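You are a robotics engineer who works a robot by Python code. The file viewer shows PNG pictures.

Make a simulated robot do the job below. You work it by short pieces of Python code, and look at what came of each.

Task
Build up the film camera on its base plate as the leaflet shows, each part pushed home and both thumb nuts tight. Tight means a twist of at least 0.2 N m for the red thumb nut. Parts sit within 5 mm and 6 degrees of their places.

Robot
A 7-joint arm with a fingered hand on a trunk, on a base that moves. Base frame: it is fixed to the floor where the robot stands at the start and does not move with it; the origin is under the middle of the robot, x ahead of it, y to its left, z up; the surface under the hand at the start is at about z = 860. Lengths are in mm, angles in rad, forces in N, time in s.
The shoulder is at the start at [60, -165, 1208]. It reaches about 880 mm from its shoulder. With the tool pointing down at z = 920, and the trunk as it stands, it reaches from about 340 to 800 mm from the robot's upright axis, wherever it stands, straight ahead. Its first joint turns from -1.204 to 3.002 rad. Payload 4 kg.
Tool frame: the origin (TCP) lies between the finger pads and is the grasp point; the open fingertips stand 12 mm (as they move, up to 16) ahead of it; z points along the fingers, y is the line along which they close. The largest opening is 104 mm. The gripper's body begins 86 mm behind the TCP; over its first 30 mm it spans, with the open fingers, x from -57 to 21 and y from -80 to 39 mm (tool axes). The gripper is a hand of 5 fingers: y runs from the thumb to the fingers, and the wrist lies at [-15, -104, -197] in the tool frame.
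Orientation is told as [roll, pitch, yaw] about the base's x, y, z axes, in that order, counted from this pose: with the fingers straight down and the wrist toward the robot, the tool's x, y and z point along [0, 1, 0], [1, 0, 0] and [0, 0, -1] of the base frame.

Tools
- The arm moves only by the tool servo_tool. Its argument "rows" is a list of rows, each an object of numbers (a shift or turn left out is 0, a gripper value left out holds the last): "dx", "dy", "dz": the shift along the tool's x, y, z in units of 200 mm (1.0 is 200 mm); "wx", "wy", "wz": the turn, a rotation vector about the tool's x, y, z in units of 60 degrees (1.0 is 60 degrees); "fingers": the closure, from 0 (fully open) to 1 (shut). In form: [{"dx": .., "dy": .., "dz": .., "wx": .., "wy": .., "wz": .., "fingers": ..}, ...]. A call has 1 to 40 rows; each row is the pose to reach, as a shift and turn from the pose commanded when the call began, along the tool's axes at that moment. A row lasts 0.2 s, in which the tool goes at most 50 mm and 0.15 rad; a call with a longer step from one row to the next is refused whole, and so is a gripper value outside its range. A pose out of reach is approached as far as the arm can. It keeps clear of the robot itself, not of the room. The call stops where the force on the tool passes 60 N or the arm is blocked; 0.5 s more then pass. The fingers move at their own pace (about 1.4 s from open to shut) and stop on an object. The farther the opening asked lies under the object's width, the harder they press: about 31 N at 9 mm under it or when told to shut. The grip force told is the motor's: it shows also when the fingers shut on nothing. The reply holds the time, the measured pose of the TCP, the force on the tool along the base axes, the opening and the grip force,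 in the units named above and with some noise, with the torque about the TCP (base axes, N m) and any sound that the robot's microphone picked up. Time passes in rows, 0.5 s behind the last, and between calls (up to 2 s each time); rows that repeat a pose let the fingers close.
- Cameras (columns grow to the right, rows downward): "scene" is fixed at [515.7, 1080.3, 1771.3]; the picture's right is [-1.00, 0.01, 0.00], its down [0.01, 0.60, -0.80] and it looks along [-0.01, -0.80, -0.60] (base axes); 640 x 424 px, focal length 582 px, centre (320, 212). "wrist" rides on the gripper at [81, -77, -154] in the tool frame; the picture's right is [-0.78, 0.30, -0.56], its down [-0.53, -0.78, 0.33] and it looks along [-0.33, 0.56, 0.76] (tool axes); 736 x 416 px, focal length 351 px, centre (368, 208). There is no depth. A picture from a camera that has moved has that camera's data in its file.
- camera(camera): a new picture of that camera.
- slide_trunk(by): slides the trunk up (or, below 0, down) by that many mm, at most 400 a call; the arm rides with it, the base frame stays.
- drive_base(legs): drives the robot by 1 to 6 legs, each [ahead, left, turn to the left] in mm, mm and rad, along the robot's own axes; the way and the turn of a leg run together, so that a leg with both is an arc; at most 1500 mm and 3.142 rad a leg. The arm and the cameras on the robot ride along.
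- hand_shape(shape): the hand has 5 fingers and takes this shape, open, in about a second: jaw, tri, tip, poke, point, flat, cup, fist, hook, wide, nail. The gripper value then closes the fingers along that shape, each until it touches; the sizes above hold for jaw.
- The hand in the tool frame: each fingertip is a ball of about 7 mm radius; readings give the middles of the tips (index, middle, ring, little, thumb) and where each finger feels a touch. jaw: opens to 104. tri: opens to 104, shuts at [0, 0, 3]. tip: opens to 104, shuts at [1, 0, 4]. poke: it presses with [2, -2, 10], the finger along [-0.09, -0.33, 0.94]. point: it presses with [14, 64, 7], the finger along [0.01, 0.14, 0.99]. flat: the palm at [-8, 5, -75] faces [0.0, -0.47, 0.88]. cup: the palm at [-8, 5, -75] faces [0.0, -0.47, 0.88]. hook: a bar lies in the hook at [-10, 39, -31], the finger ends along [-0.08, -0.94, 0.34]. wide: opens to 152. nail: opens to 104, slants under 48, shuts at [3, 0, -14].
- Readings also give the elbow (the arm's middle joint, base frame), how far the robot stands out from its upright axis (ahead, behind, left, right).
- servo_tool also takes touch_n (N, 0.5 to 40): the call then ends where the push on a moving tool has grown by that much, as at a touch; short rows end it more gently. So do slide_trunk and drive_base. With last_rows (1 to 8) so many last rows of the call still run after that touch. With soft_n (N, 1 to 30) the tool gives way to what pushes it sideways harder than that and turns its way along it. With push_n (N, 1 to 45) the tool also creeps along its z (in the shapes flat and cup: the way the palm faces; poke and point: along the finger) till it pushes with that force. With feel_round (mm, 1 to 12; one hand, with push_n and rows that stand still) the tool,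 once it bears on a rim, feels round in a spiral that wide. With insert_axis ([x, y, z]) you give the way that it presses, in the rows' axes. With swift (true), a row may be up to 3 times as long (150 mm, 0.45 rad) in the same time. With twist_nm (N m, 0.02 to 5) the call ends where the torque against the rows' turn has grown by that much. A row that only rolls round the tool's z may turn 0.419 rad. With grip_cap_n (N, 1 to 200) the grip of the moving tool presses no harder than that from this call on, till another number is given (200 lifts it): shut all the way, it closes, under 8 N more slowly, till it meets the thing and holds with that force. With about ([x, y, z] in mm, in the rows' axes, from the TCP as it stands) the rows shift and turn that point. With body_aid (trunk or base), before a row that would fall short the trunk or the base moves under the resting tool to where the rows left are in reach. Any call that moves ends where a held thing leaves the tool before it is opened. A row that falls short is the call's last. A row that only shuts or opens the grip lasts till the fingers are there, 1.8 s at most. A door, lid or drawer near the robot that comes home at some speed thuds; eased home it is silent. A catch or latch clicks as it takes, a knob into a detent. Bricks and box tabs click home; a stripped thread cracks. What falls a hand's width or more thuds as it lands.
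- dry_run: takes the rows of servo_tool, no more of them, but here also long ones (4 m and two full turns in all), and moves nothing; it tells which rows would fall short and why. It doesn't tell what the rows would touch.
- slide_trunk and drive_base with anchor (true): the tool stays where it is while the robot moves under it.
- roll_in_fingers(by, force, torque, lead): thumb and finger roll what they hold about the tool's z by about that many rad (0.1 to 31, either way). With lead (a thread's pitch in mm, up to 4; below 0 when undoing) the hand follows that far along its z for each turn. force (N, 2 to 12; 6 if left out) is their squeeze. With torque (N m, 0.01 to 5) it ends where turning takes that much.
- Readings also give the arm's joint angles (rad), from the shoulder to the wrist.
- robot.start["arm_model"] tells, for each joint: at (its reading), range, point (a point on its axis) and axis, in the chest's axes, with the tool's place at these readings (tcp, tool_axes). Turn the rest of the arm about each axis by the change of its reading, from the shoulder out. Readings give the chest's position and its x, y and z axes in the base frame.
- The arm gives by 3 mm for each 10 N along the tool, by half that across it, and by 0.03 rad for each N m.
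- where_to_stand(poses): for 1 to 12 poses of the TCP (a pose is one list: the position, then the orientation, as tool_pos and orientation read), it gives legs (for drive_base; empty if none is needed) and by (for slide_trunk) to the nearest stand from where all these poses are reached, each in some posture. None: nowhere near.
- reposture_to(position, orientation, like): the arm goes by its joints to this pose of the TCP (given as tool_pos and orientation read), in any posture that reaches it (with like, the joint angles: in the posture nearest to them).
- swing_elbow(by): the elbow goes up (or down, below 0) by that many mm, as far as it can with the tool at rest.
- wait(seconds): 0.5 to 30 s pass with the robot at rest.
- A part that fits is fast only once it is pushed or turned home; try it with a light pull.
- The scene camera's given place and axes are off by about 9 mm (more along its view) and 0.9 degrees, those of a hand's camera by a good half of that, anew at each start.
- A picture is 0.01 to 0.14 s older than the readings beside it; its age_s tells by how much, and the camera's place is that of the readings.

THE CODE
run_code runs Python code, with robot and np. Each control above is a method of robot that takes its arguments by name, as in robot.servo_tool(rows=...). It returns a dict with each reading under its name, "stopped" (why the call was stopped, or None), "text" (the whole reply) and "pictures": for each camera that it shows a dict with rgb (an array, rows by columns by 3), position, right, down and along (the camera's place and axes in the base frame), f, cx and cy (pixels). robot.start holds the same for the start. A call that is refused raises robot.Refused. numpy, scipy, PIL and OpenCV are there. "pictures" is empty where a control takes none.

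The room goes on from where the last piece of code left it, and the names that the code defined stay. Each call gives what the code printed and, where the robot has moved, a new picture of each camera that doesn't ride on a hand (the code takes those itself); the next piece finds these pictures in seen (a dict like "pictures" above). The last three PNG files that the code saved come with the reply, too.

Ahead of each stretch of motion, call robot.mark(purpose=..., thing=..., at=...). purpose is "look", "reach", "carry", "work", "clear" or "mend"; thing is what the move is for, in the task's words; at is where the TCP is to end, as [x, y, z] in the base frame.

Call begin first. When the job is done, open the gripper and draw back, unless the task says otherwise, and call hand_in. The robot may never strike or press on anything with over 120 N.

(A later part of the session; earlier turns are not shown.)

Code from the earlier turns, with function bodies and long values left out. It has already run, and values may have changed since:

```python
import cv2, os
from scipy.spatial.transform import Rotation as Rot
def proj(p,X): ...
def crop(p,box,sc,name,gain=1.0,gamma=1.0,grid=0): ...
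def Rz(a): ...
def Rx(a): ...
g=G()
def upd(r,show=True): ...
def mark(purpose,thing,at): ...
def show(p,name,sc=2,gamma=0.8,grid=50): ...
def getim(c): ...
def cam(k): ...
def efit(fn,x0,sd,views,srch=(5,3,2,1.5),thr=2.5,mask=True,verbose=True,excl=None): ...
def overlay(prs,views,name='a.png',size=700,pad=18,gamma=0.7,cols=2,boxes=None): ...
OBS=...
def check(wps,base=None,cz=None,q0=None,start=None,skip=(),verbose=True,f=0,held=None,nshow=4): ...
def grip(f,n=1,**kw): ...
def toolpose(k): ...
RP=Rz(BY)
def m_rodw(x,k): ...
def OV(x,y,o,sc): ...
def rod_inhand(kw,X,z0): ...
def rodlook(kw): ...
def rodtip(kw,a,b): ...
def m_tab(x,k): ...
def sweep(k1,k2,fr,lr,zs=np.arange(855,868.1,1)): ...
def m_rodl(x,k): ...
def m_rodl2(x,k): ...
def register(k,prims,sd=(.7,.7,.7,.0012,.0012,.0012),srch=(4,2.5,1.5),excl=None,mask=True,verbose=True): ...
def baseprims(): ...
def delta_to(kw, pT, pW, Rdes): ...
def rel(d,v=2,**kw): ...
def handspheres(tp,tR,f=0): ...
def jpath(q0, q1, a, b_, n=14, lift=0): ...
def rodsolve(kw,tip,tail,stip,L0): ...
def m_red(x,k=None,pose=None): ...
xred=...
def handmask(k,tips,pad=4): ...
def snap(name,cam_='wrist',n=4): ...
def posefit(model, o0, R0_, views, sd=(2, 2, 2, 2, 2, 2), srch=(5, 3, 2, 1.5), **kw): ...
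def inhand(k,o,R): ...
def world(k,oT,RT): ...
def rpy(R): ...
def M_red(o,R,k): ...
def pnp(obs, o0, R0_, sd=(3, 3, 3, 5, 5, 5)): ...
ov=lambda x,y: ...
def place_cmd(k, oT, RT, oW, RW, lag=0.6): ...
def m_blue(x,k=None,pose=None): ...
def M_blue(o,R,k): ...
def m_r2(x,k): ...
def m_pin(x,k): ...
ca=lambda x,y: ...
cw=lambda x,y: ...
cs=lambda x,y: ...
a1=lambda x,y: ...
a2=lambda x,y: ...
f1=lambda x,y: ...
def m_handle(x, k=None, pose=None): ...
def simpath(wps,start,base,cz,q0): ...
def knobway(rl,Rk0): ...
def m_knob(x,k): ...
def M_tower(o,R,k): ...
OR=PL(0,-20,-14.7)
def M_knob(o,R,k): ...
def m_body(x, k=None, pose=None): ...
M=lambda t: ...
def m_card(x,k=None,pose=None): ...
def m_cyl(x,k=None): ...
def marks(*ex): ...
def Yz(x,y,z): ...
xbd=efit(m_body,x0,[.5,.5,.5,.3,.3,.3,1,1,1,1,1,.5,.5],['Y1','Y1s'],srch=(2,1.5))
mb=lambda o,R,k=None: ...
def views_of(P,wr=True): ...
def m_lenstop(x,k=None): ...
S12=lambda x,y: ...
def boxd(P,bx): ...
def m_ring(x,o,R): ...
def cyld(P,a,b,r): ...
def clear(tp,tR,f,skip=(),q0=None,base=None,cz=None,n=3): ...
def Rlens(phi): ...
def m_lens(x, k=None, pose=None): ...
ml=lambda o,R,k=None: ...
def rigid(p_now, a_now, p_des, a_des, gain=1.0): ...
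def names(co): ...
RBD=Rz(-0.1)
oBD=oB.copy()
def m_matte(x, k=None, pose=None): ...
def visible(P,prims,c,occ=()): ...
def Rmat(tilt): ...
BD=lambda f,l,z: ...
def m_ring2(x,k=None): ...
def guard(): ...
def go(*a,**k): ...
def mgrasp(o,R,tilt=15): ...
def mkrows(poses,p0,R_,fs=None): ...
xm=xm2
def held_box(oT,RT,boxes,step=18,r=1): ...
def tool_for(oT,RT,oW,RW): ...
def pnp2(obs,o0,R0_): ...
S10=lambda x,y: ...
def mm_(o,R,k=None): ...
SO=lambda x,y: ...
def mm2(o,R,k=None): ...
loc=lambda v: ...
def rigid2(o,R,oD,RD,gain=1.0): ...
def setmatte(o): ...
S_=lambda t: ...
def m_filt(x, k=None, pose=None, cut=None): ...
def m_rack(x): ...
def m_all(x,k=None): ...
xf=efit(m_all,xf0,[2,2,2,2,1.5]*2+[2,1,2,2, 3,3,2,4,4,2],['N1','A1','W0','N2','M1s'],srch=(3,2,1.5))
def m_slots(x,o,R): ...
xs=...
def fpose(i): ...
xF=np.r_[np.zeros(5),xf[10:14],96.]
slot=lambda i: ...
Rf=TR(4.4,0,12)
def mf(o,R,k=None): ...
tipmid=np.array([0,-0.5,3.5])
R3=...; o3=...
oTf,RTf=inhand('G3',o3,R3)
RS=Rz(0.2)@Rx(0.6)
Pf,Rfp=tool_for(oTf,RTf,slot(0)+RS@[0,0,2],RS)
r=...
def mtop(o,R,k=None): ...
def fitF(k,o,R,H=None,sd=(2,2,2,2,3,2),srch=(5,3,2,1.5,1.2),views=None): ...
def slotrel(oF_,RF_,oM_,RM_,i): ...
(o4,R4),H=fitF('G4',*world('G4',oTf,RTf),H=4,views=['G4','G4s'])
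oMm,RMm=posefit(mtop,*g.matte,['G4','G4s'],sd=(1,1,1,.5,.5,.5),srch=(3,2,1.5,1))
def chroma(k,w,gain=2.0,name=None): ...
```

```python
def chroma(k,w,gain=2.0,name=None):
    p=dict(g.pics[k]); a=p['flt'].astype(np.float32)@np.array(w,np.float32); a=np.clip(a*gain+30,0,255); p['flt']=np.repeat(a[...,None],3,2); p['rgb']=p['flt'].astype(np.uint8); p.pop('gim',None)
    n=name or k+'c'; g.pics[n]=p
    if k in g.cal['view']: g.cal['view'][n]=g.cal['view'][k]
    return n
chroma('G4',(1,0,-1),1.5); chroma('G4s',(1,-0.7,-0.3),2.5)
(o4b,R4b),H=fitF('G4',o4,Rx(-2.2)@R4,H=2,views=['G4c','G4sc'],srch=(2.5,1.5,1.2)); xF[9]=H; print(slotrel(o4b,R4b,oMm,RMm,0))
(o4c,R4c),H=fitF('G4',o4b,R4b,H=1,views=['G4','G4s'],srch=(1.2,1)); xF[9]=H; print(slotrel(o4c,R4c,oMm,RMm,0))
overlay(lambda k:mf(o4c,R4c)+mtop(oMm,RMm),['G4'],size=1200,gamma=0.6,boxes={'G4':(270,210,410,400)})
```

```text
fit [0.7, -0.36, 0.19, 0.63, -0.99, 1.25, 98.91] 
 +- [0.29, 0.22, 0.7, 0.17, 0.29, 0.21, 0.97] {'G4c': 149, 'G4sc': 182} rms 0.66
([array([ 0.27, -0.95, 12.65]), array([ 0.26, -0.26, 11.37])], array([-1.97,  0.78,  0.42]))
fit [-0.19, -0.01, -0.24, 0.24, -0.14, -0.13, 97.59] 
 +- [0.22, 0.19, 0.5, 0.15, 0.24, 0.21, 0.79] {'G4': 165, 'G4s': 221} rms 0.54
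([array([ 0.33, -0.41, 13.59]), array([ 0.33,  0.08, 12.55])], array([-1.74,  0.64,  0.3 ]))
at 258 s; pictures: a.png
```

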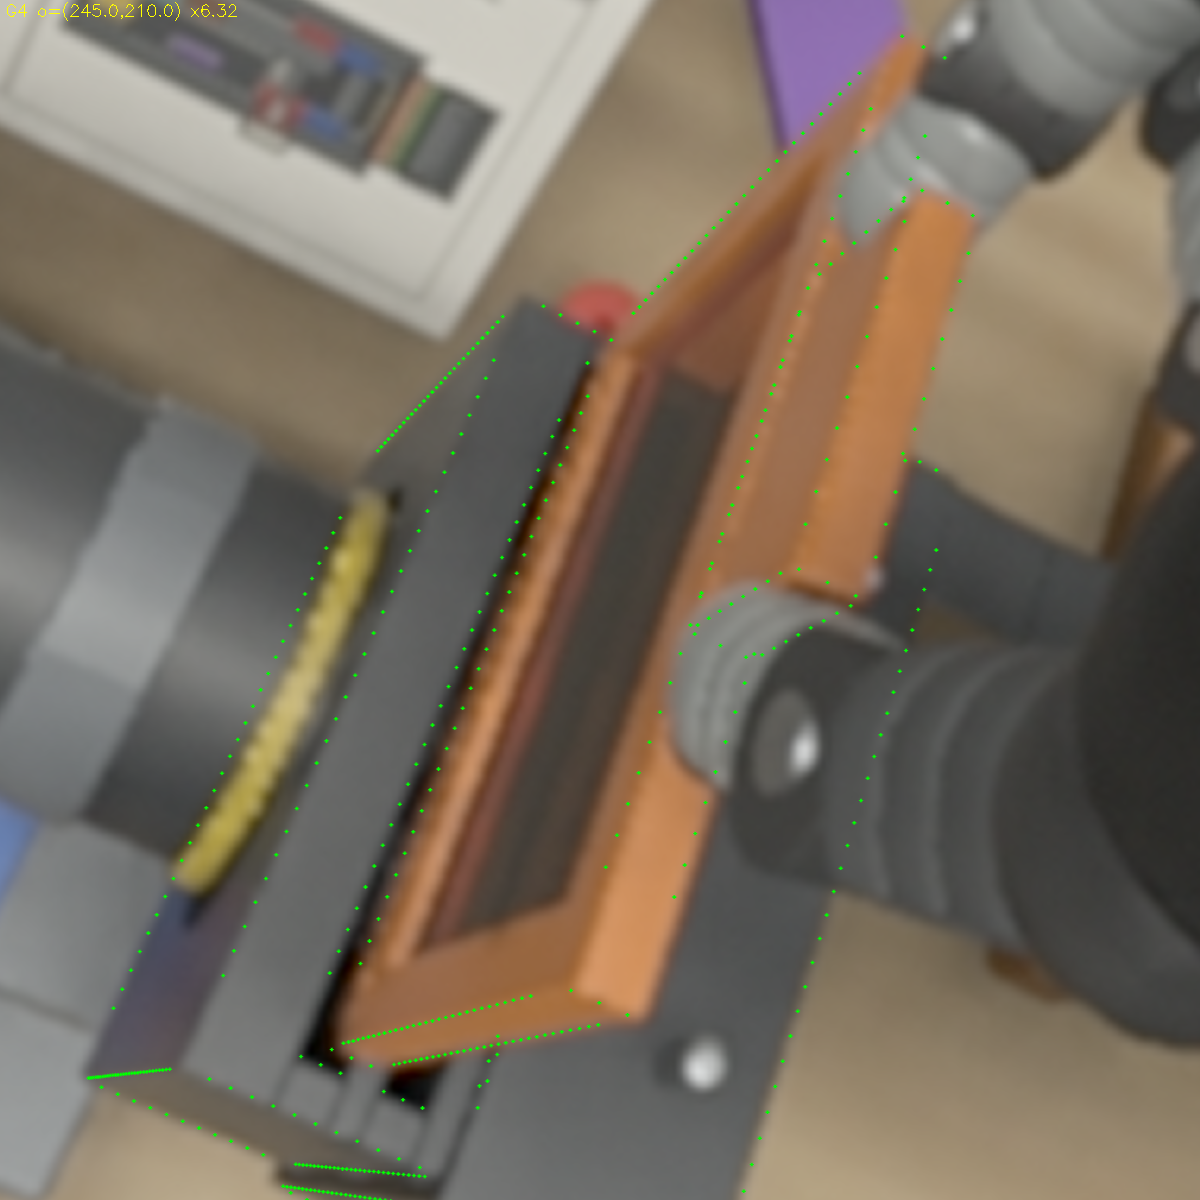

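```python
g.matte=(oMm,RMm); oTf,RTf=inhand('G4',o4c,R4c)
def botcmd(oF_,RF_,oM_,RM_,i,h,gain=1.0,off=(0,0)):
    b=oF_+RF_@[0,0,-xF[9]]; return rigid2(b,RF_,oM_+RM_@[xs[4]+off[0],xs[i]+off[1],xm[10]+h],RM_,gain)
def lookF(k,i,w=(1,0,-1)):
    snap(k); snap(k+'s','scene',6); g.occ=[]
    register(k,m_body(xbd,pose=(oBD,RBD))+m_red(xred,k,(OR,RP))[1:2],sd=(1,1,1,.002,.002,.002),verbose=False)
    chroma(k,w,1.5); (o,R),_=fitF(k,*world(k,oTf,RTf),views=[k+'c'],sd=(1,1,.7,1.5,1,1),srch=(3,2,1.5)); (o,R),_=fitF(k,o,R,views=[k,k+'s'],sd=(.7,.7,.7,.5,.5,.5),srch=(1.2,1))
    g.occ=mf(o,R); oM_,RM_=posefit(mtop,*g.matte,[k,k+'s'],sd=(.7,.7,.5,.3,.3,.3),srch=(2,1.2,1)); g.occ=[]
    print('rel',slotrel(o,R,oM_,RM_,i),'matte',oM_.round(1))
    overlay(lambda kk:mf(o,R)+mtop(oM_,RM_),[k],size=1100,gamma=0.6,boxes={k:(270,200,420,400)}); return o,R,oM_,RM_
Pn,Rn=botcmd(o4c,R4c,oMm,RMm,0,3.5,0.85); print(Pn-g.cp)
r=go((Pn,Rn),v=4,w=0.02,ease=False,hold=1)
st=lookF('G5',0)
```

```text
[-1.40880111 -2.72285164 -9.57343733]
t 258.8 p [ 497.7  210.2 1163.1] rpy [13.7  0.3  0.5] F [ 0.5  0.1 -0.2] T [ 0.    0.02 -0.01] open 30.2 grip 10.2 | stop: None
    touch: [[-0.6, 17.4, 3.7], -, -, -, [-1.4, -18.9, 4.0]] | joints allow a turn about the tool's z of: [2.094, -4.189] | stops so far: 1
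fit [0.53, -0.27, 1.05, -0.61, -1.29, 0.88, 97.59] 
 +- [0.36, 0.33, 1.21, 0.14, 0.32, 0.31, 0.0] {'G5c': 142} rms 0.81
fit [0.04, -0.17, -0.52, 0.0, 0.26, -0.31, 97.59] 
 +- [0.24, 0.17, 0.42, 0.11, 0.28, 0.26, 0.0] {'G5': 113, 'G5s': 232} rms 0.60
fit [-0.05, -0.45, -0.25, -0.12, 0.02, 0.03] 
 +- [0.27, 0.36, 0.42, 0.18, 0.14, 0.16] {'G5': 225, 'G5s': 315} rms 0.63
rel ([array([ 0.78, -0.43,  4.8 ]), array([0.77, 0.26, 6.27])], array([-0.92, -0.9 ,  0.43])) matte [497.1 248.5 912.1]
at 259 s; pictures: scene, a.png
```

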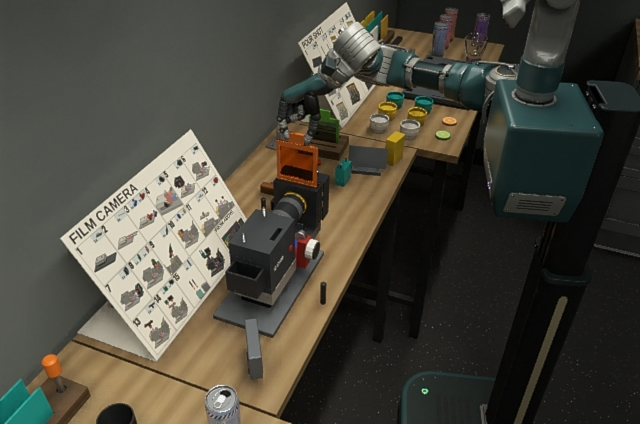

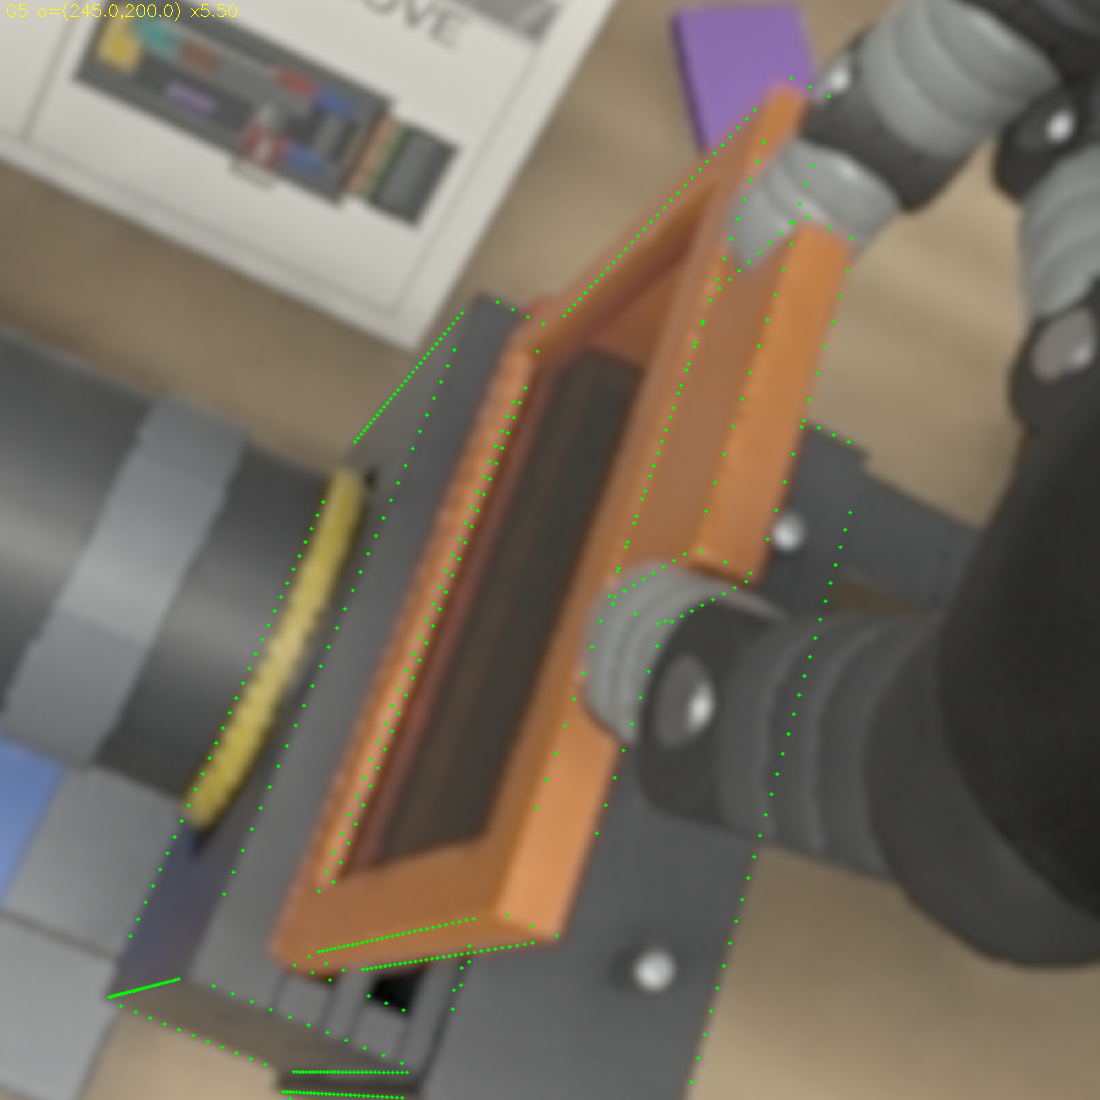

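```python
def fitFmulti(k,o,R,w=(1,0,-1)):
    chroma(k,w,1.5); c=cam(k+'c'); im=getim(c)[...,0]; best=None
    piv=o+R@[0,0,14]
    for a in np.arange(-5,5.1,0.4):
        Ra=Rot.from_rotvec(R[:,0]*np.radians(a)).as_matrix(); oa=piv+Ra@(o-piv); Rr=Ra@R
        P=np.array([oa+Rr@[x,3,-xF[9]] for x in np.linspace(-40,40,20)]); U=proj(c,P); n=proj(c,P+Rr[:,1])-U; n/=np.linalg.norm(n,axis=1)[:,None]
        sm=lambda Q:cv2.remap(im,Q[None,:,0].astype(np.float32),Q[None,:,1].astype(np.float32),cv2.INTER_LINEAR).mean()
        s=sm(U-n*1.5)-sm(U+n*1.5)-0.7*sm(U+n*3)
        if best is None or s>best[0]: best=(s,a,oa,Rr)
    print('swing',round(best[1],1)); return best[2],best[3]
def lookF(k,i,w=(1,0,-1),new=True):
    if new: snap(k); snap(k+'s','scene',6)
    g.occ=[]
    register(k,m_body(xbd,pose=(oBD,RBD))+m_red(xred,k,(OR,RP))[1:2],sd=(1,1,1,.002,.002,.002),verbose=False)
    o,R=fitFmulti(k,*world(k,oTf,RTf),w); (o,R),_=fitF(k,o,R,views=[k+'c'],sd=(1,1,.7,1,1,1),srch=(2,1.5)); (o,R),_=fitF(k,o,R,views=[k],sd=(.7,.7,.5,.5,.5,.5),srch=(1.2,1))
    g.occ=mf(o,R); oM_,RM_=posefit(mtop,*g.matte,[k,k+'s'],sd=(.7,.7,.5,.3,.3,.3),srch=(2,1.2,1)); g.occ=[]
    print('rel',slotrel(o,R,oM_,RM_,i),'matte',oM_.round(1))
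    overlay(lambda kk:mf(o,R)+mtop(oM_,RM_),[k],size=1100,gamma=0.6,boxes={k:(270,200,420,400)}); return o,R,oM_,RM_
st=lookF('G5',0,new=False)
upd(robot.wait(seconds=1.0))
st=lookF('G6',0)
```

```text
swing 1.8
fit [-0.01, -0.06, -0.46, -0.08, -0.16, 0.3, 97.59] 
 +- [0.31, 0.28, 1.06, 0.14, 0.27, 0.25, 0.0] {'G5c': 161} rms 0.71
fit [0.22, -0.17, -0.28, 0.04, 0.02, 0.05, 97.59] 
 +- [0.25, 0.23, 0.8, 0.13, 0.24, 0.23, 0.0] {'G5': 163} rms 0.54
fit [-0.08, -0.37, 0.19, -0.12, -0.0, 0.05] 
 +- [0.27, 0.36, 0.43, 0.18, 0.14, 0.16] {'G5': 213, 'G5s': 286} rms 0.57
rel ([array([-1.04,  4.36,  3.86]), array([-1.04,  4.64,  3.83])], array([1.45, 0.02, 0.17])) matte [497.  248.6 912.5]
t 259.8 p [ 497.8  210.3 1163.3] rpy [13.7  0.3  0.5] F [ 0.1  1.  -0.1] T [-0.02  0.    0.  ] open 30.2 grip 9.9 | stop: None
    mean force: [-0.13, 0.06, -0.68] | touch: [[-0.1, 17.1, 3.6], -, -, -, [-1.3, -19.1, 3.3]] | stops so far: 1
swing 0.2
fit [-0.07, 0.07, -0.17, 0.07, -0.1, 0.06, 97.59] 
 +- [0.34, 0.29, 1.05, 0.14, 0.27, 0.25, 0.0] {'G6c': 156} rms 0.73
fit [0.1, -0.09, -0.19, 0.08, 0.02, 0.08, 97.59] 
 +- [0.26, 0.24, 0.81, 0.13, 0.26, 0.24, 0.0] {'G6': 161} rms 0.56
fit [-0.55, -0.72, -0.84, -0.25, 0.13, 0.05] 
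 +- [0.28, 0.37, 0.35, 0.18, 0.14, 0.16] {'G6': 240, 'G6s': 316} rms 0.60
rel ([array([-1.23,  1.67,  5.41]), array([-1.23,  1.36,  5.36])], array([ 0.11,  0.04, -0.19])) matte [496.6 248.2 911.5]
at 260 s; pictures: scene, a.png
```

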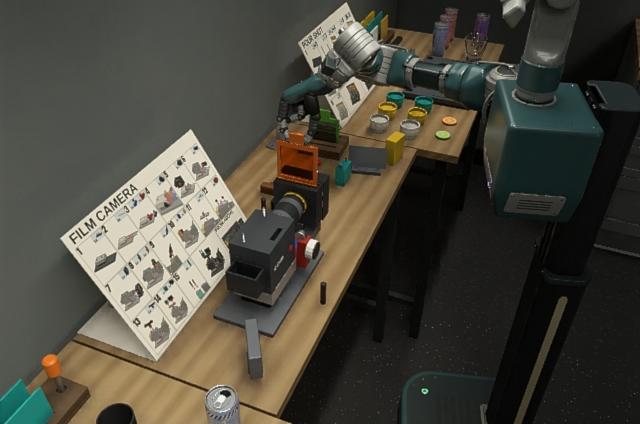

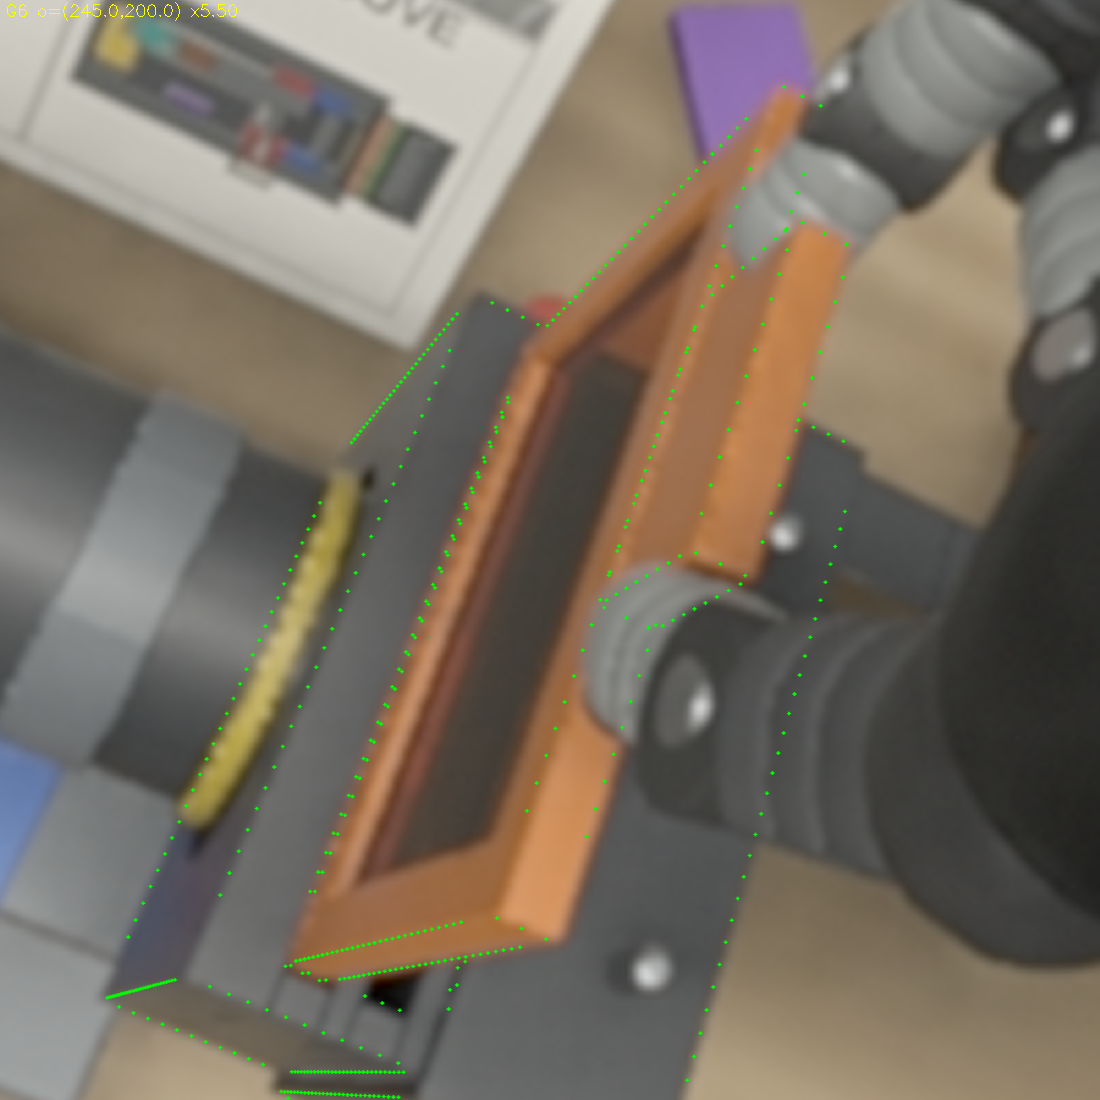

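```python
mark('work','orange filter',g.cp+[0,0,-100])
P1=g.cp+[1.2,-1.4,-2.5]
r=go([(P1,g.cR),(P1+[0,0.1,-16],g.cR)],v=1.8,rnd=1,ease=False,touch_n=2.5)
st=lookF('G7',0)
```

```text
t 262.4 p [ 497.8  210.  1143.3] rpy [13.7  0.3  0.5] F [ 0.2 -1.  -0.4] T [-0.02 -0.02  0.  ] open 30.1 grip 10.2 | stop: None
    touch: [[1.0, 16.8, 4.8], -, -, -, [-1.6, -19.0, 3.3]] | joints allow a turn about the tool's z of: [2.094, -4.189] | stops so far: 1
swing -1.0
fit [0.2, -0.25, -0.09, 0.04, -0.62, -0.63, 97.59] 
 +- [0.33, 0.3, 1.04, 0.15, 0.32, 0.32, 0.0] {'G7c': 147} rms 0.86
fit [0.22, -0.07, -0.18, -0.01, 0.11, 0.13, 97.59] 
 +- [0.27, 0.26, 0.9, 0.14, 0.31, 0.31, 0.0] {'G7': 124} rms 0.60
fit [-0.19, -0.52, 0.19, -0.28, -0.01, -0.08] 
 +- [0.27, 0.35, 0.4, 0.17, 0.14, 0.16] {'G7': 252, 'G7s': 286} rms 0.58
rel ([array([ -0.09,  -1.8 , -15.8 ]), array([ -0.1 ,  -2.82, -15.21])], array([-1.15, -0.36, -0.63])) matte [496.9 248.4 912.5]
at 262 s; pictures: scene, a.png
```

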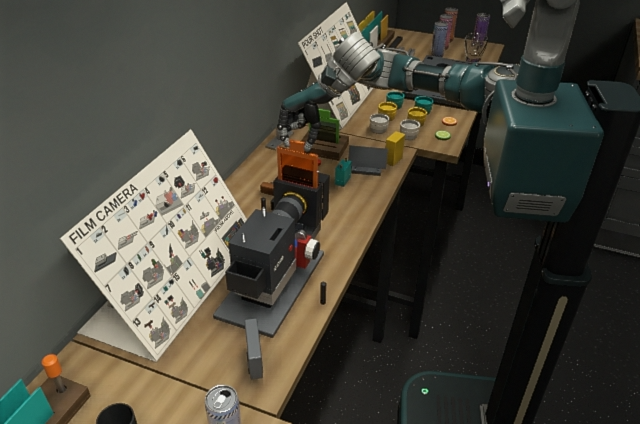

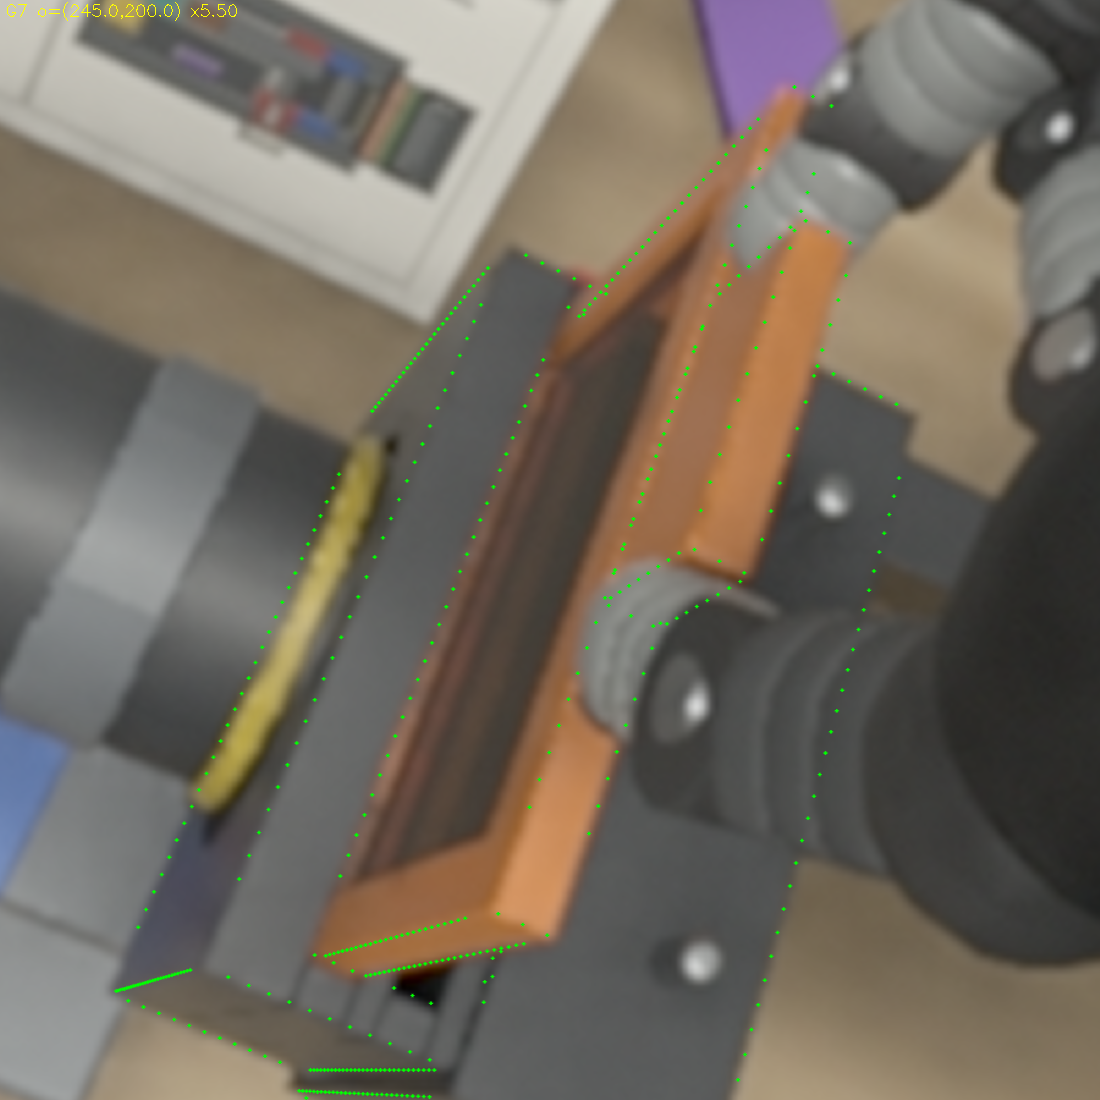

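```python
r=go((g.cp+[0,0.5,-88],g.cR),v=5,ease=False,touch_n=4); print(r['fingertips'])
snap('G8'); snap('G8s','scene',6); o8,R8=world('G8',oTf,RTf); print('shoulder over top',((o8-g.matte[0])@g.matte[1]).round(1)-[0,0,xm[10]])
overlay(lambda k:mf(o8,R8)+mtop(*g.matte),['G8','G8s'],size=800,gamma=0.6)
```

```text
t 266.6 p [ 498.5  210.2 1064.9] rpy [13.7  0.3  0.5] F [ 0.8 -1.   1.2] T [ 0.02 -0.03  0.  ] open 30.8 grip 9.8 | stop: stopped in row 18: the force on the tool changed by as much as was asked; the commanded pose now lies on the row's line, as far along as the tool got
    touch: [[-0.1, 17.6, 4.5], -, -, -, [-0.6, -20.0, 3.1]] | joints allow a turn about the tool's z of: [1.396, -4.363] | stops so far: 1 | stopped in row 18: the force on the tool changed by as much as was asked; the commanded pose now lies on the row's line, as far along as the tool got
[[0.0, 20.8, 4.7], [-9.0, -2.1, -59.4], [-25.0, -4.3, -64.8], [-37.2, -6.1, -70.4], [0.4, -24.4, 3.0]]
shoulder over top [ -0.3        -37.3          3.57925299]
at 267 s; pictures: scene, a.png
```

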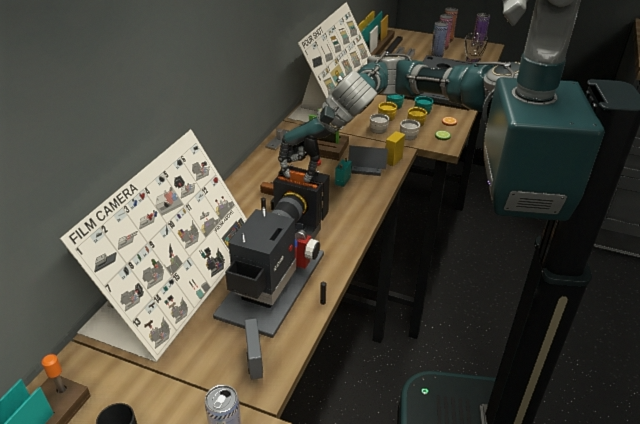

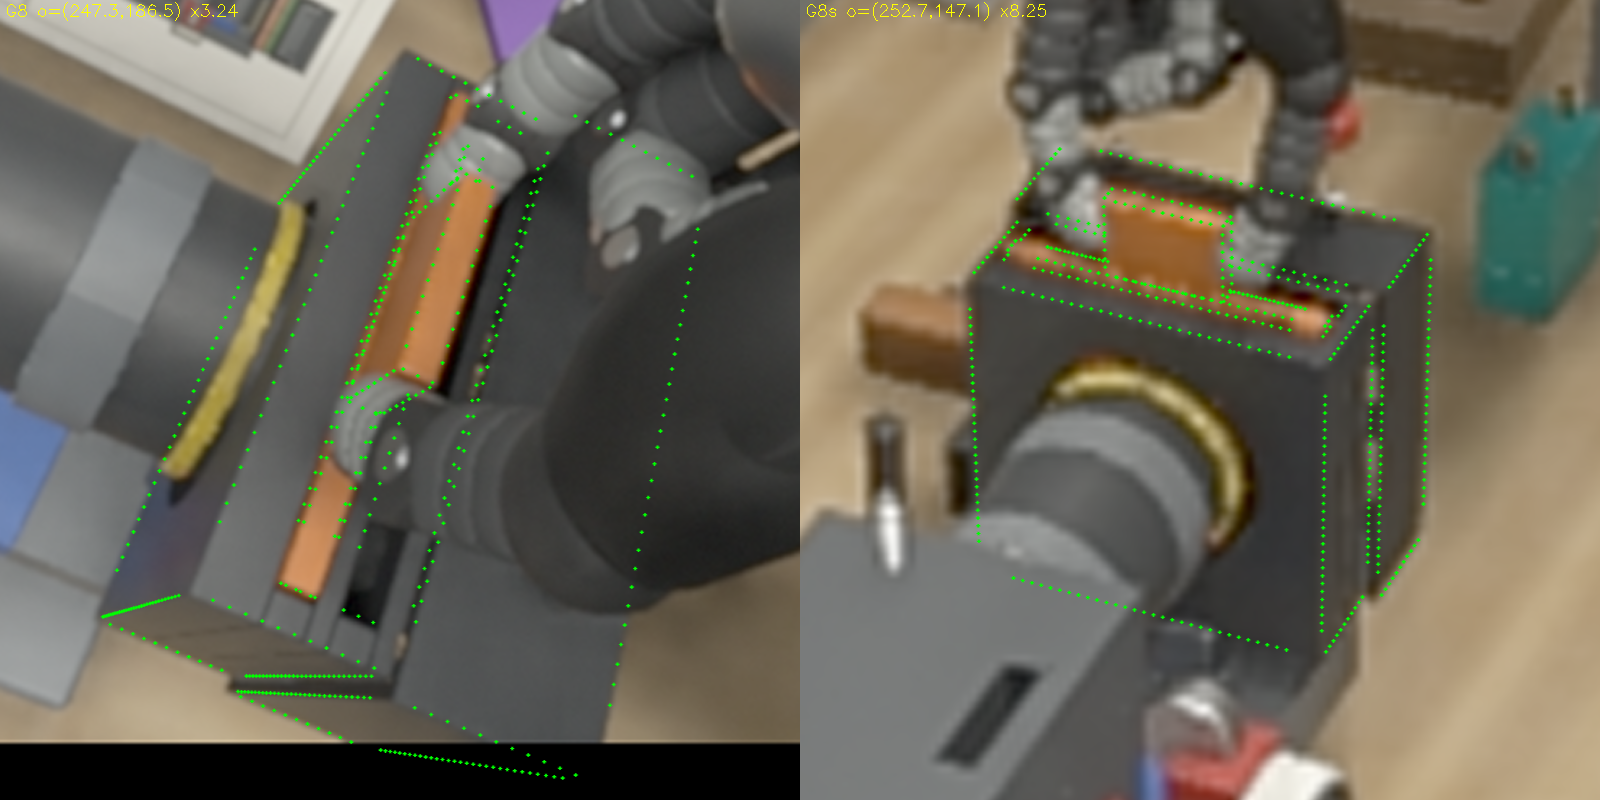

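```python
r=rel([0,0,-5],v=1.7,touch_n=6)
snap('G9'); snap('G9s','scene',6)
register('G9',m_body(xbd,pose=(oBD,RBD))+m_red(xred,'G9',(OR,RP))[1:2],sd=(1,1,1,.002,.002,.002))
g.occ=[]; oM_,RM_=posefit(mtop,*g.matte,['G9','G9s'],sd=(.7,.7,1,.3,.3,.3),srch=(2,1.2,1))
g.occ=[('box',oM_,RM_,[-52,-56,30],[52,-22,xm[10]+0.5])]; (o9,R9),_=fitF('G9',*world('G9',oTf,RTf),views=['G9','G9s'],sd=(1,1,2,.5,.5,.5),srch=(2,1.2,1))
print(oM_.round(1),'shoulder over top',(((o9-oM_)@RM_)-[0,0,xm[10]]).round(1))
overlay(lambda k:mf(o9,R9),['G9','G9s'],size=800,gamma=0.6,boxes={'G9':(300,200,420,400),'G9s':(270,160,325,200)}); g.occ=[]
```

```text
t 268.0 p [ 499.8  209.4 1062.8] rpy [13.9  0.2  0.4] F [-0.6  0.4  2.8] T [0.02 0.01 0.01] open 30.8 grip 10.3 | stop: stopped in row 3: the force on the tool changed by as much as was asked; the commanded pose now lies on the row's line, as far along as the tool got
    touch: [[-0.6, 16.5, 3.8], -, -, -, [0.2, -19.5, 2.9]] | joints allow a turn about the tool's z of: [1.396, -4.363] | stops so far: 1 | stopped in row 3: the force on the tool changed by as much as was asked; the commanded pose now lies on the row's line, as far along as the tool got
    tips [0.0, 20.8, 4.7] [0.4, -24.4, 3.0] [[-0.6, 16.5, 3.8], None, None, None, [0.2, -19.5, 2.9]]
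registered G9 [-1.37 -0.86  1.63] [-0.04  0.13 -0.18]
fit [-0.92, -0.51, -0.56, 0.2, 0.24, -0.16] 
 +- [0.21, 0.31, 0.32, 0.15, 0.11, 0.12] {'G9': 248, 'G9s': 416} rms 0.66
fit [0.14, 0.47, -0.22, 0.82, -0.19, 0.16, 97.59] 
 +- [0.33, 0.22, 0.6, 0.51, 0.77, 0.44, 0.0] {'G9': 46, 'G9s': 116} rms 0.67
[496.2 248.4 911.8] shoulder over top [  0.1 -37.6   3.8]
at 268 s; pictures: scene, a.png
```

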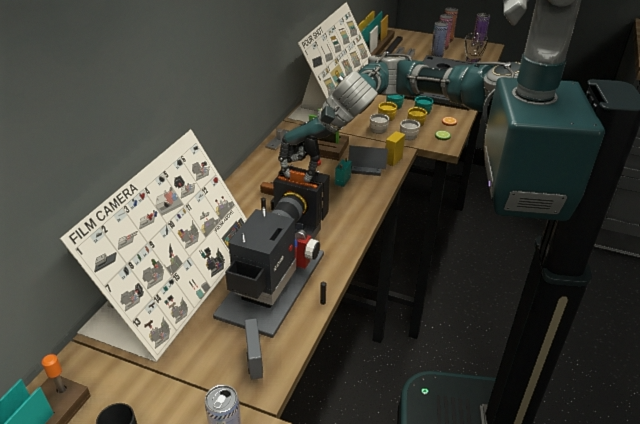

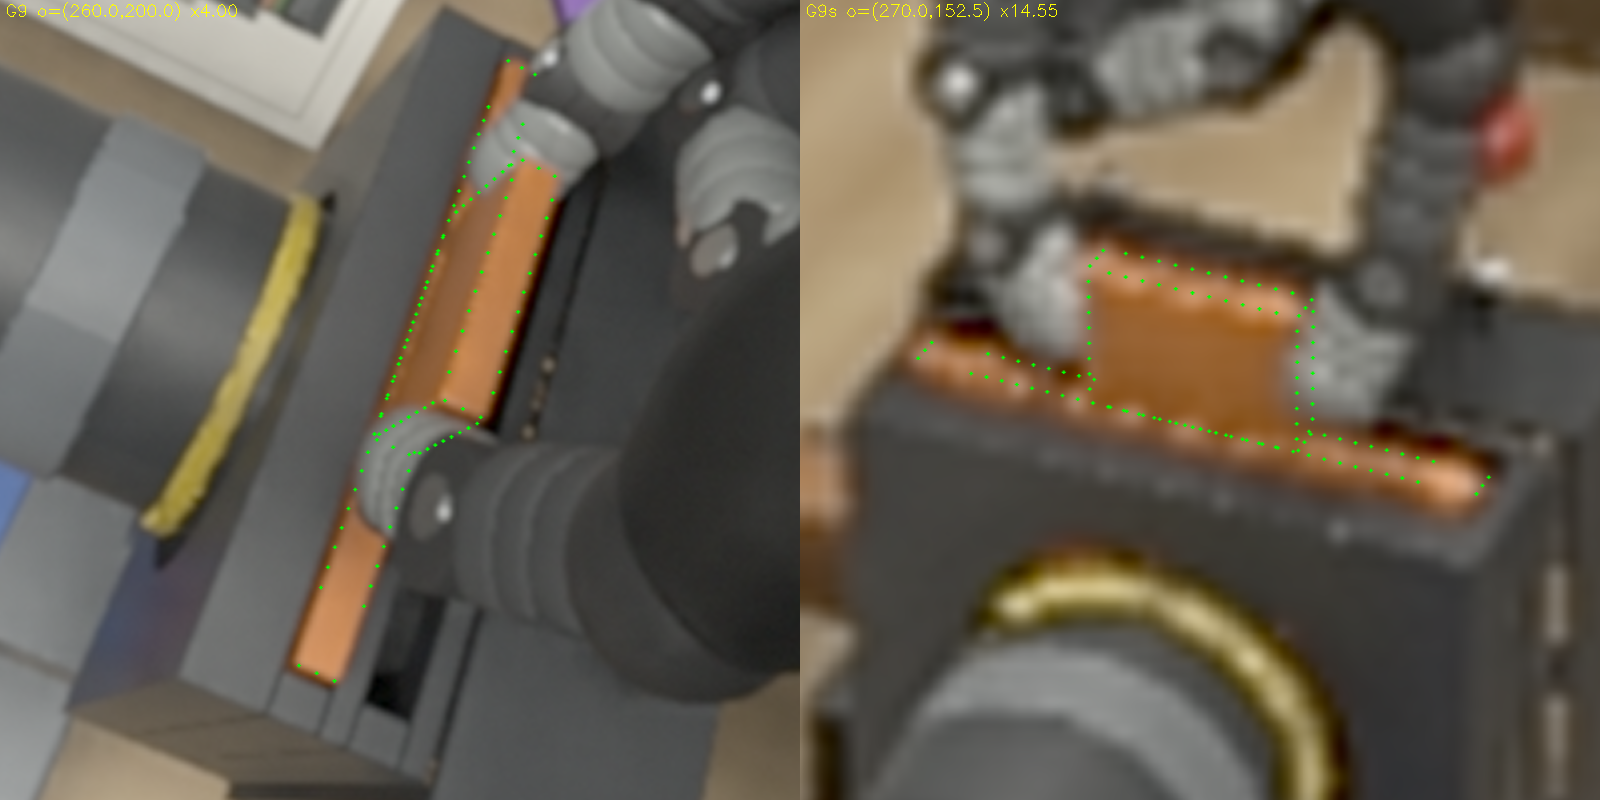

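```python
OBS['orange']=(o9,R9,[-47,-3,-80],[47,3,0]); OBS['orangeT']=(o9,R9,[-17.5,-3,0],[17.5,3,24.5]); g.orange=(o9,R9)
oF,RF=fpose(1); oF=oF+[-0.9,-0.4,0]; Gf=oF+RF@[0,0,14]-Rf@tipmid
mark('clear','orange filter',g.p+[0,0,35])
r=grip(0.46)
wa=[(g.cp+[0,-3,36],g.cR),([560,-20,1085],Rf),(Gf+[-5,25,55],Rf),(Gf+[0,0,28],Rf)]
check(wa,f=0.46,skip=('orangeT','orange'))
mark('reach','green filter',Gf)
r=go(wa,v=45,rnd=25)
snap('H1'); g.occ=m_rack(xf[14:20]); o1,R1=posefit(mf,oF,RF,['H1'],sd=(1,1,.5,.3,.3,.5),srch=(2.5,1.5)); print(o1-oF,g.p-g.cp)
Gf=o1+R1@[0,0,14]-Rf@tipmid
r=go((Gf-(g.p-g.cp)*0.7+[0,-0.4,0],Rf),v=12)
snap('H2'); o2,R2=posefit(mf,o1,R1,['H2'],sd=(1,1,.5,.3,.3,.5),srch=(2.5,1.5)); tp,tR=toolpose('H2')
tl=[((tp+tR@np.array(t)-o2)@R2).round(1) for t in(r['fingertips'][0],r['fingertips'][4])]; print(tl)
if max(abs(tl[0][1]),abs(tl[1][1]))<1.4:
    r=grip(1.0,grip_cap_n=12); print(r['fingertips'])
    snap('H3'); o3,R3=posefit(mf,o2,R2,['H3'],sd=(1,1,.5,.5,.5,1),srch=(2.5,1.5)); tp,tR=toolpose('H3')
    print([((tp+tR@np.array(t)-o3)@R3).round(1) for t in(r['fingertips'][0],r['fingertips'][4])])
    overlay(mf(o3,R3),['H3'],size=800)
g.occ=[]
```

```text
t 270.3 p [ 499.1  209.6 1062.7] rpy [13.9  0.2  0.4] F [ 0.4 -0.1 -0.4] T [ 0.   -0.01  0.02] open 56.6 grip 0.0 | stop: None
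    mean force: [0.07, 0.14, 0.61] | joints allow a turn about the tool's z of: [1.396, -4.363] | stops so far: 1
ik err 0.000 margin (0.31, 4) q [ 1.02  1.6  -1.15  1.56  1.71 -0.78  0.16] elbow [ 198. -353. 1240.]
    arm [('mpins', 74, 22, 0.0), ('matte', 87, 22, 0.0), ('mpins2', 92, 22, 0.0), ('greenT', 93, 22, 0.96)]
    hand [('matte', 12, 0, 0.0), ('greenT', 16, 0, 0.96), ('mpins', 24, 52, 0.13), ('mpins2', 25, 0, 0.13)]
t 274.1 p [ 613.2 -240.2 1010.4] rpy [11.7  0.2  4.6] F [-0.5  0.3  0.1] T [ 0.02  0.02 -0.03] open 56.6 grip 0.0 | stop: None
    joints allow a turn about the tool's z of: [2.967, -1.745] | stops so far: 1
fit [1.02, 0.66, -0.16, -0.01, -0.22, -0.57] 
 +- [0.28, 0.2, 0.78, 0.3, 0.34, 0.25] {'H1': 176} rms 0.56
[ 1.021893    0.66378752 -0.15825225] [0.99121064 0.21509648 0.35302553]
t 275.4 p [ 613.4 -239.9  981.9] rpy [11.7  0.2  4.6] F [ 0.7 -0.1  0.2] T [-0.01  0.01  0.02] open 56.6 grip 0.0 | stop: None
    joints allow a turn about the tool's z of: [2.967, -1.745] | stops so far: 1
fit [-0.33, 0.17, -0.4, -0.04, -0.08, -0.2] 
 +- [0.31, 0.25, 0.82, 0.32, 0.35, 0.32] {'H2': 160} rms 0.55
[array([35.1,  0.2, 13.9]), array([-35.1,  -1. ,  15.3])]
t 277.3 p [ 613.1 -239.5  981.9] rpy [11.7  0.2  4.6] F [-0.   0.5 -1. ] T [-0.    0.01  0.  ] open 31.0 grip 12.5 | stop: None
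    mean force: [-0.03, -0.25, 0.09] | touch: [[0.1, 16.9, 4.0], -, -, -, [-0.2, -19.3, 2.8]] | joints allow a turn about the tool's z of: [2.967, -1.745] | stops so far: 1
[[-0.4, 21.1, 4.2], [-7.9, -4.4, -52.5], [-24.7, -7.0, -59.3], [-35.6, -7.8, -67.1], [-0.3, -24.9, 2.9]]
fit [-0.88, -0.05, -0.2, -0.01, 0.23, 0.53] 
 +- [0.32, 0.26, 0.92, 0.4, 0.46, 0.32] {'H3': 120} rms 0.44
[array([22.3, -0.1, 13.9]), array([-23.7,  -0.6,  15.3])]
at 277 s; pictures: scene, a.png
```

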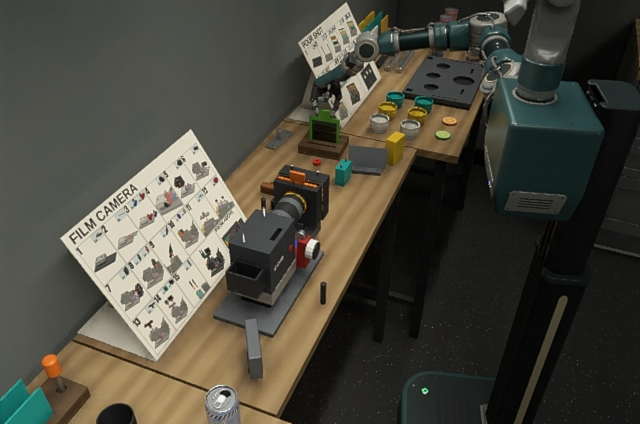

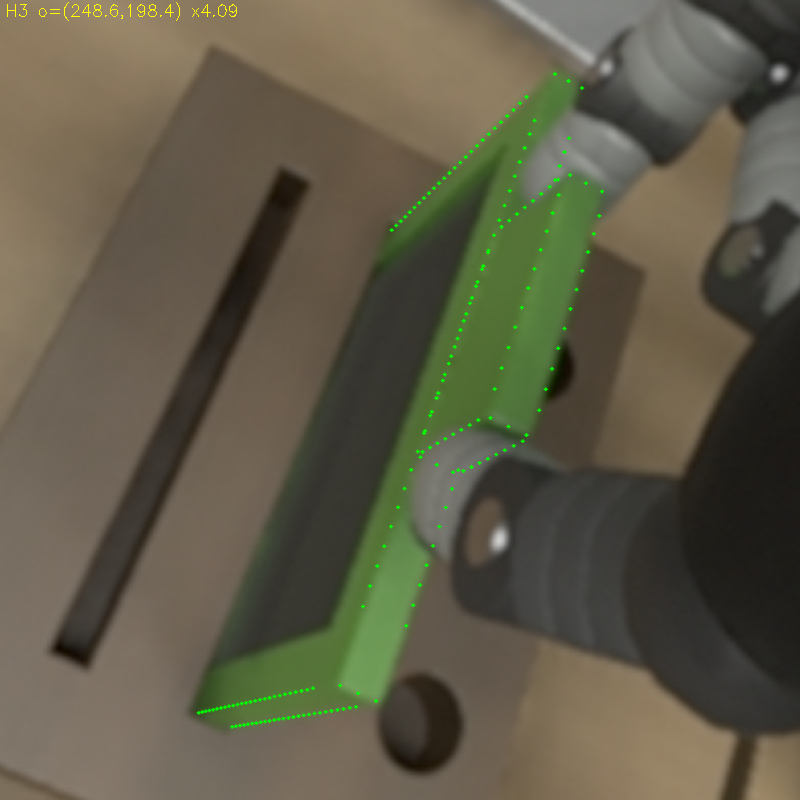

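```python
oTf,RTf=inhand('H3',o3,R3); print(oTf.round(1))
RS=g.matte[1]; Pf,Rfp=tool_for(oTf,RTf,slot(1)+RS@[0.3,0,3.8],RS); print(Pf)
mark('carry','green filter',Pf)
r=go((g.cp+[0,0,28],g.cR),v=5,ease=False,touch_n=5)
if not r['stopped'] and 28<r['opening']<35:
    hf=held_box(oTf,RTf,[([-47,-3,-98],[47,3,0])],step=12)
    wc=[(g.cp+[-3,8,35],g.cR),([550,-30,1165],Rfp),(Pf+[0,-30,120],Rfp),(Pf+[0,-3,116],Rfp),(Pf+[-0.5,-0.5,101],Rfp)]
    check(wc,held=hf,f=0.7,skip=('green','greenT'))
    r=go(wc[:3],v=40,rnd=30); r=go(wc[3:],v=7,rnd=6,hold=2)
    st=lookF('H4',1,w=(-0.6,1.2,-0.6))
```

```text
[-3.  -1.1 17.9]
[ 498.68507149  198.49202999 1067.54693077]
t 278.9 p [ 612.5 -239.9 1011.2] rpy [11.7  0.2  4.6] F [-0.2 -0.1 -0.7] T [ 0.   -0.01  0.01] open 31.0 grip 12.1 | stop: None
    touch: [[0.2, 16.9, 5.0], -, -, -, [0.3, -18.4, 3.2]] | joints allow a turn about the tool's z of: [2.967, -1.745] | stops so far: 1
ik err 0.000 margin (0.17, 6) q [ 1.47  0.67 -1.03  2.11  1.07 -1.83  1.54] elbow [ 418. -147. 1217.]
    arm [('leaf2_10', 123, 22, 0.0), ('leaf2_9', 124, 22, 0.0), ('leaf2_11', 125, 22, 0.0), ('leaf2_8', 128, 22, 0.0)]
    hand [('orangeT', 84, 0, 0.96), ('leaf2_10', 85, 48, 0.0), ('leaf2_11', 86, 48, 0.0), ('leaf2_9', 88, 48, 0.0)]
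    held [('matte', 3, 63, 0.96), ('orangeT', 3, 109, 0.96), ('orange', 5, 135, 0.96), ('mpins', 8, 9, 0.87)]
t 282.1 p [ 497.   170.7 1188.1] rpy [11.7  0.3  0.8] F [-0.4  0.2 -0.9] T [-0.01 -0.02  0.04] open 31.0 grip 11.8 | stop: None
    touch: [[0.3, 17.1, 3.4], -, -, -, [1.0, -18.8, 3.4]] | joints allow a turn about the tool's z of: [2.094, -4.189] | stops so far: 1
t 284.1 p [ 497.4  199.4 1168.1] rpy [11.8  0.3  0.8] F [ 1.3 -0.6 -1.5] T [-0.02  0.01  0.02] open 31.0 grip 11.9 | stop: None
    mean force: [-0.1, -0.18, -0.18] | touch: [[0.2, 17.1, 4.1], -, -, -, [0.1, -19.2, 3.4]] | joints allow a turn about the tool's z of: [2.094, -4.189] | stops so far: 1
swing -0.2
fit [-0.29, 0.46, 0.41, -0.6, 0.13, -0.44, 97.59] 
 +- [0.35, 0.31, 1.13, 0.15, 0.3, 0.24, 0.0] {'H4c': 159} rms 0.65
fit [0.02, -0.02, -0.1, 0.22, 0.13, -0.03, 97.59] 
 +- [0.27, 0.25, 0.86, 0.17, 0.26, 0.22, 0.0] {'H4': 154} rms 0.46
fit [0.23, -0.04, 0.35, 0.15, -0.11, -0.09] 
 +- [0.27, 0.33, 0.34, 0.16, 0.13, 0.14] {'H4': 320, 'H4s': 357} rms 0.62
rel ([array([-2.35, -0.03,  7.47]), array([-2.35, -0.17,  6.75])], array([-1.34,  0.44, -0.09])) matte [497.3 248.9 912.7]
at 284 s; pictures: scene, a.png
```

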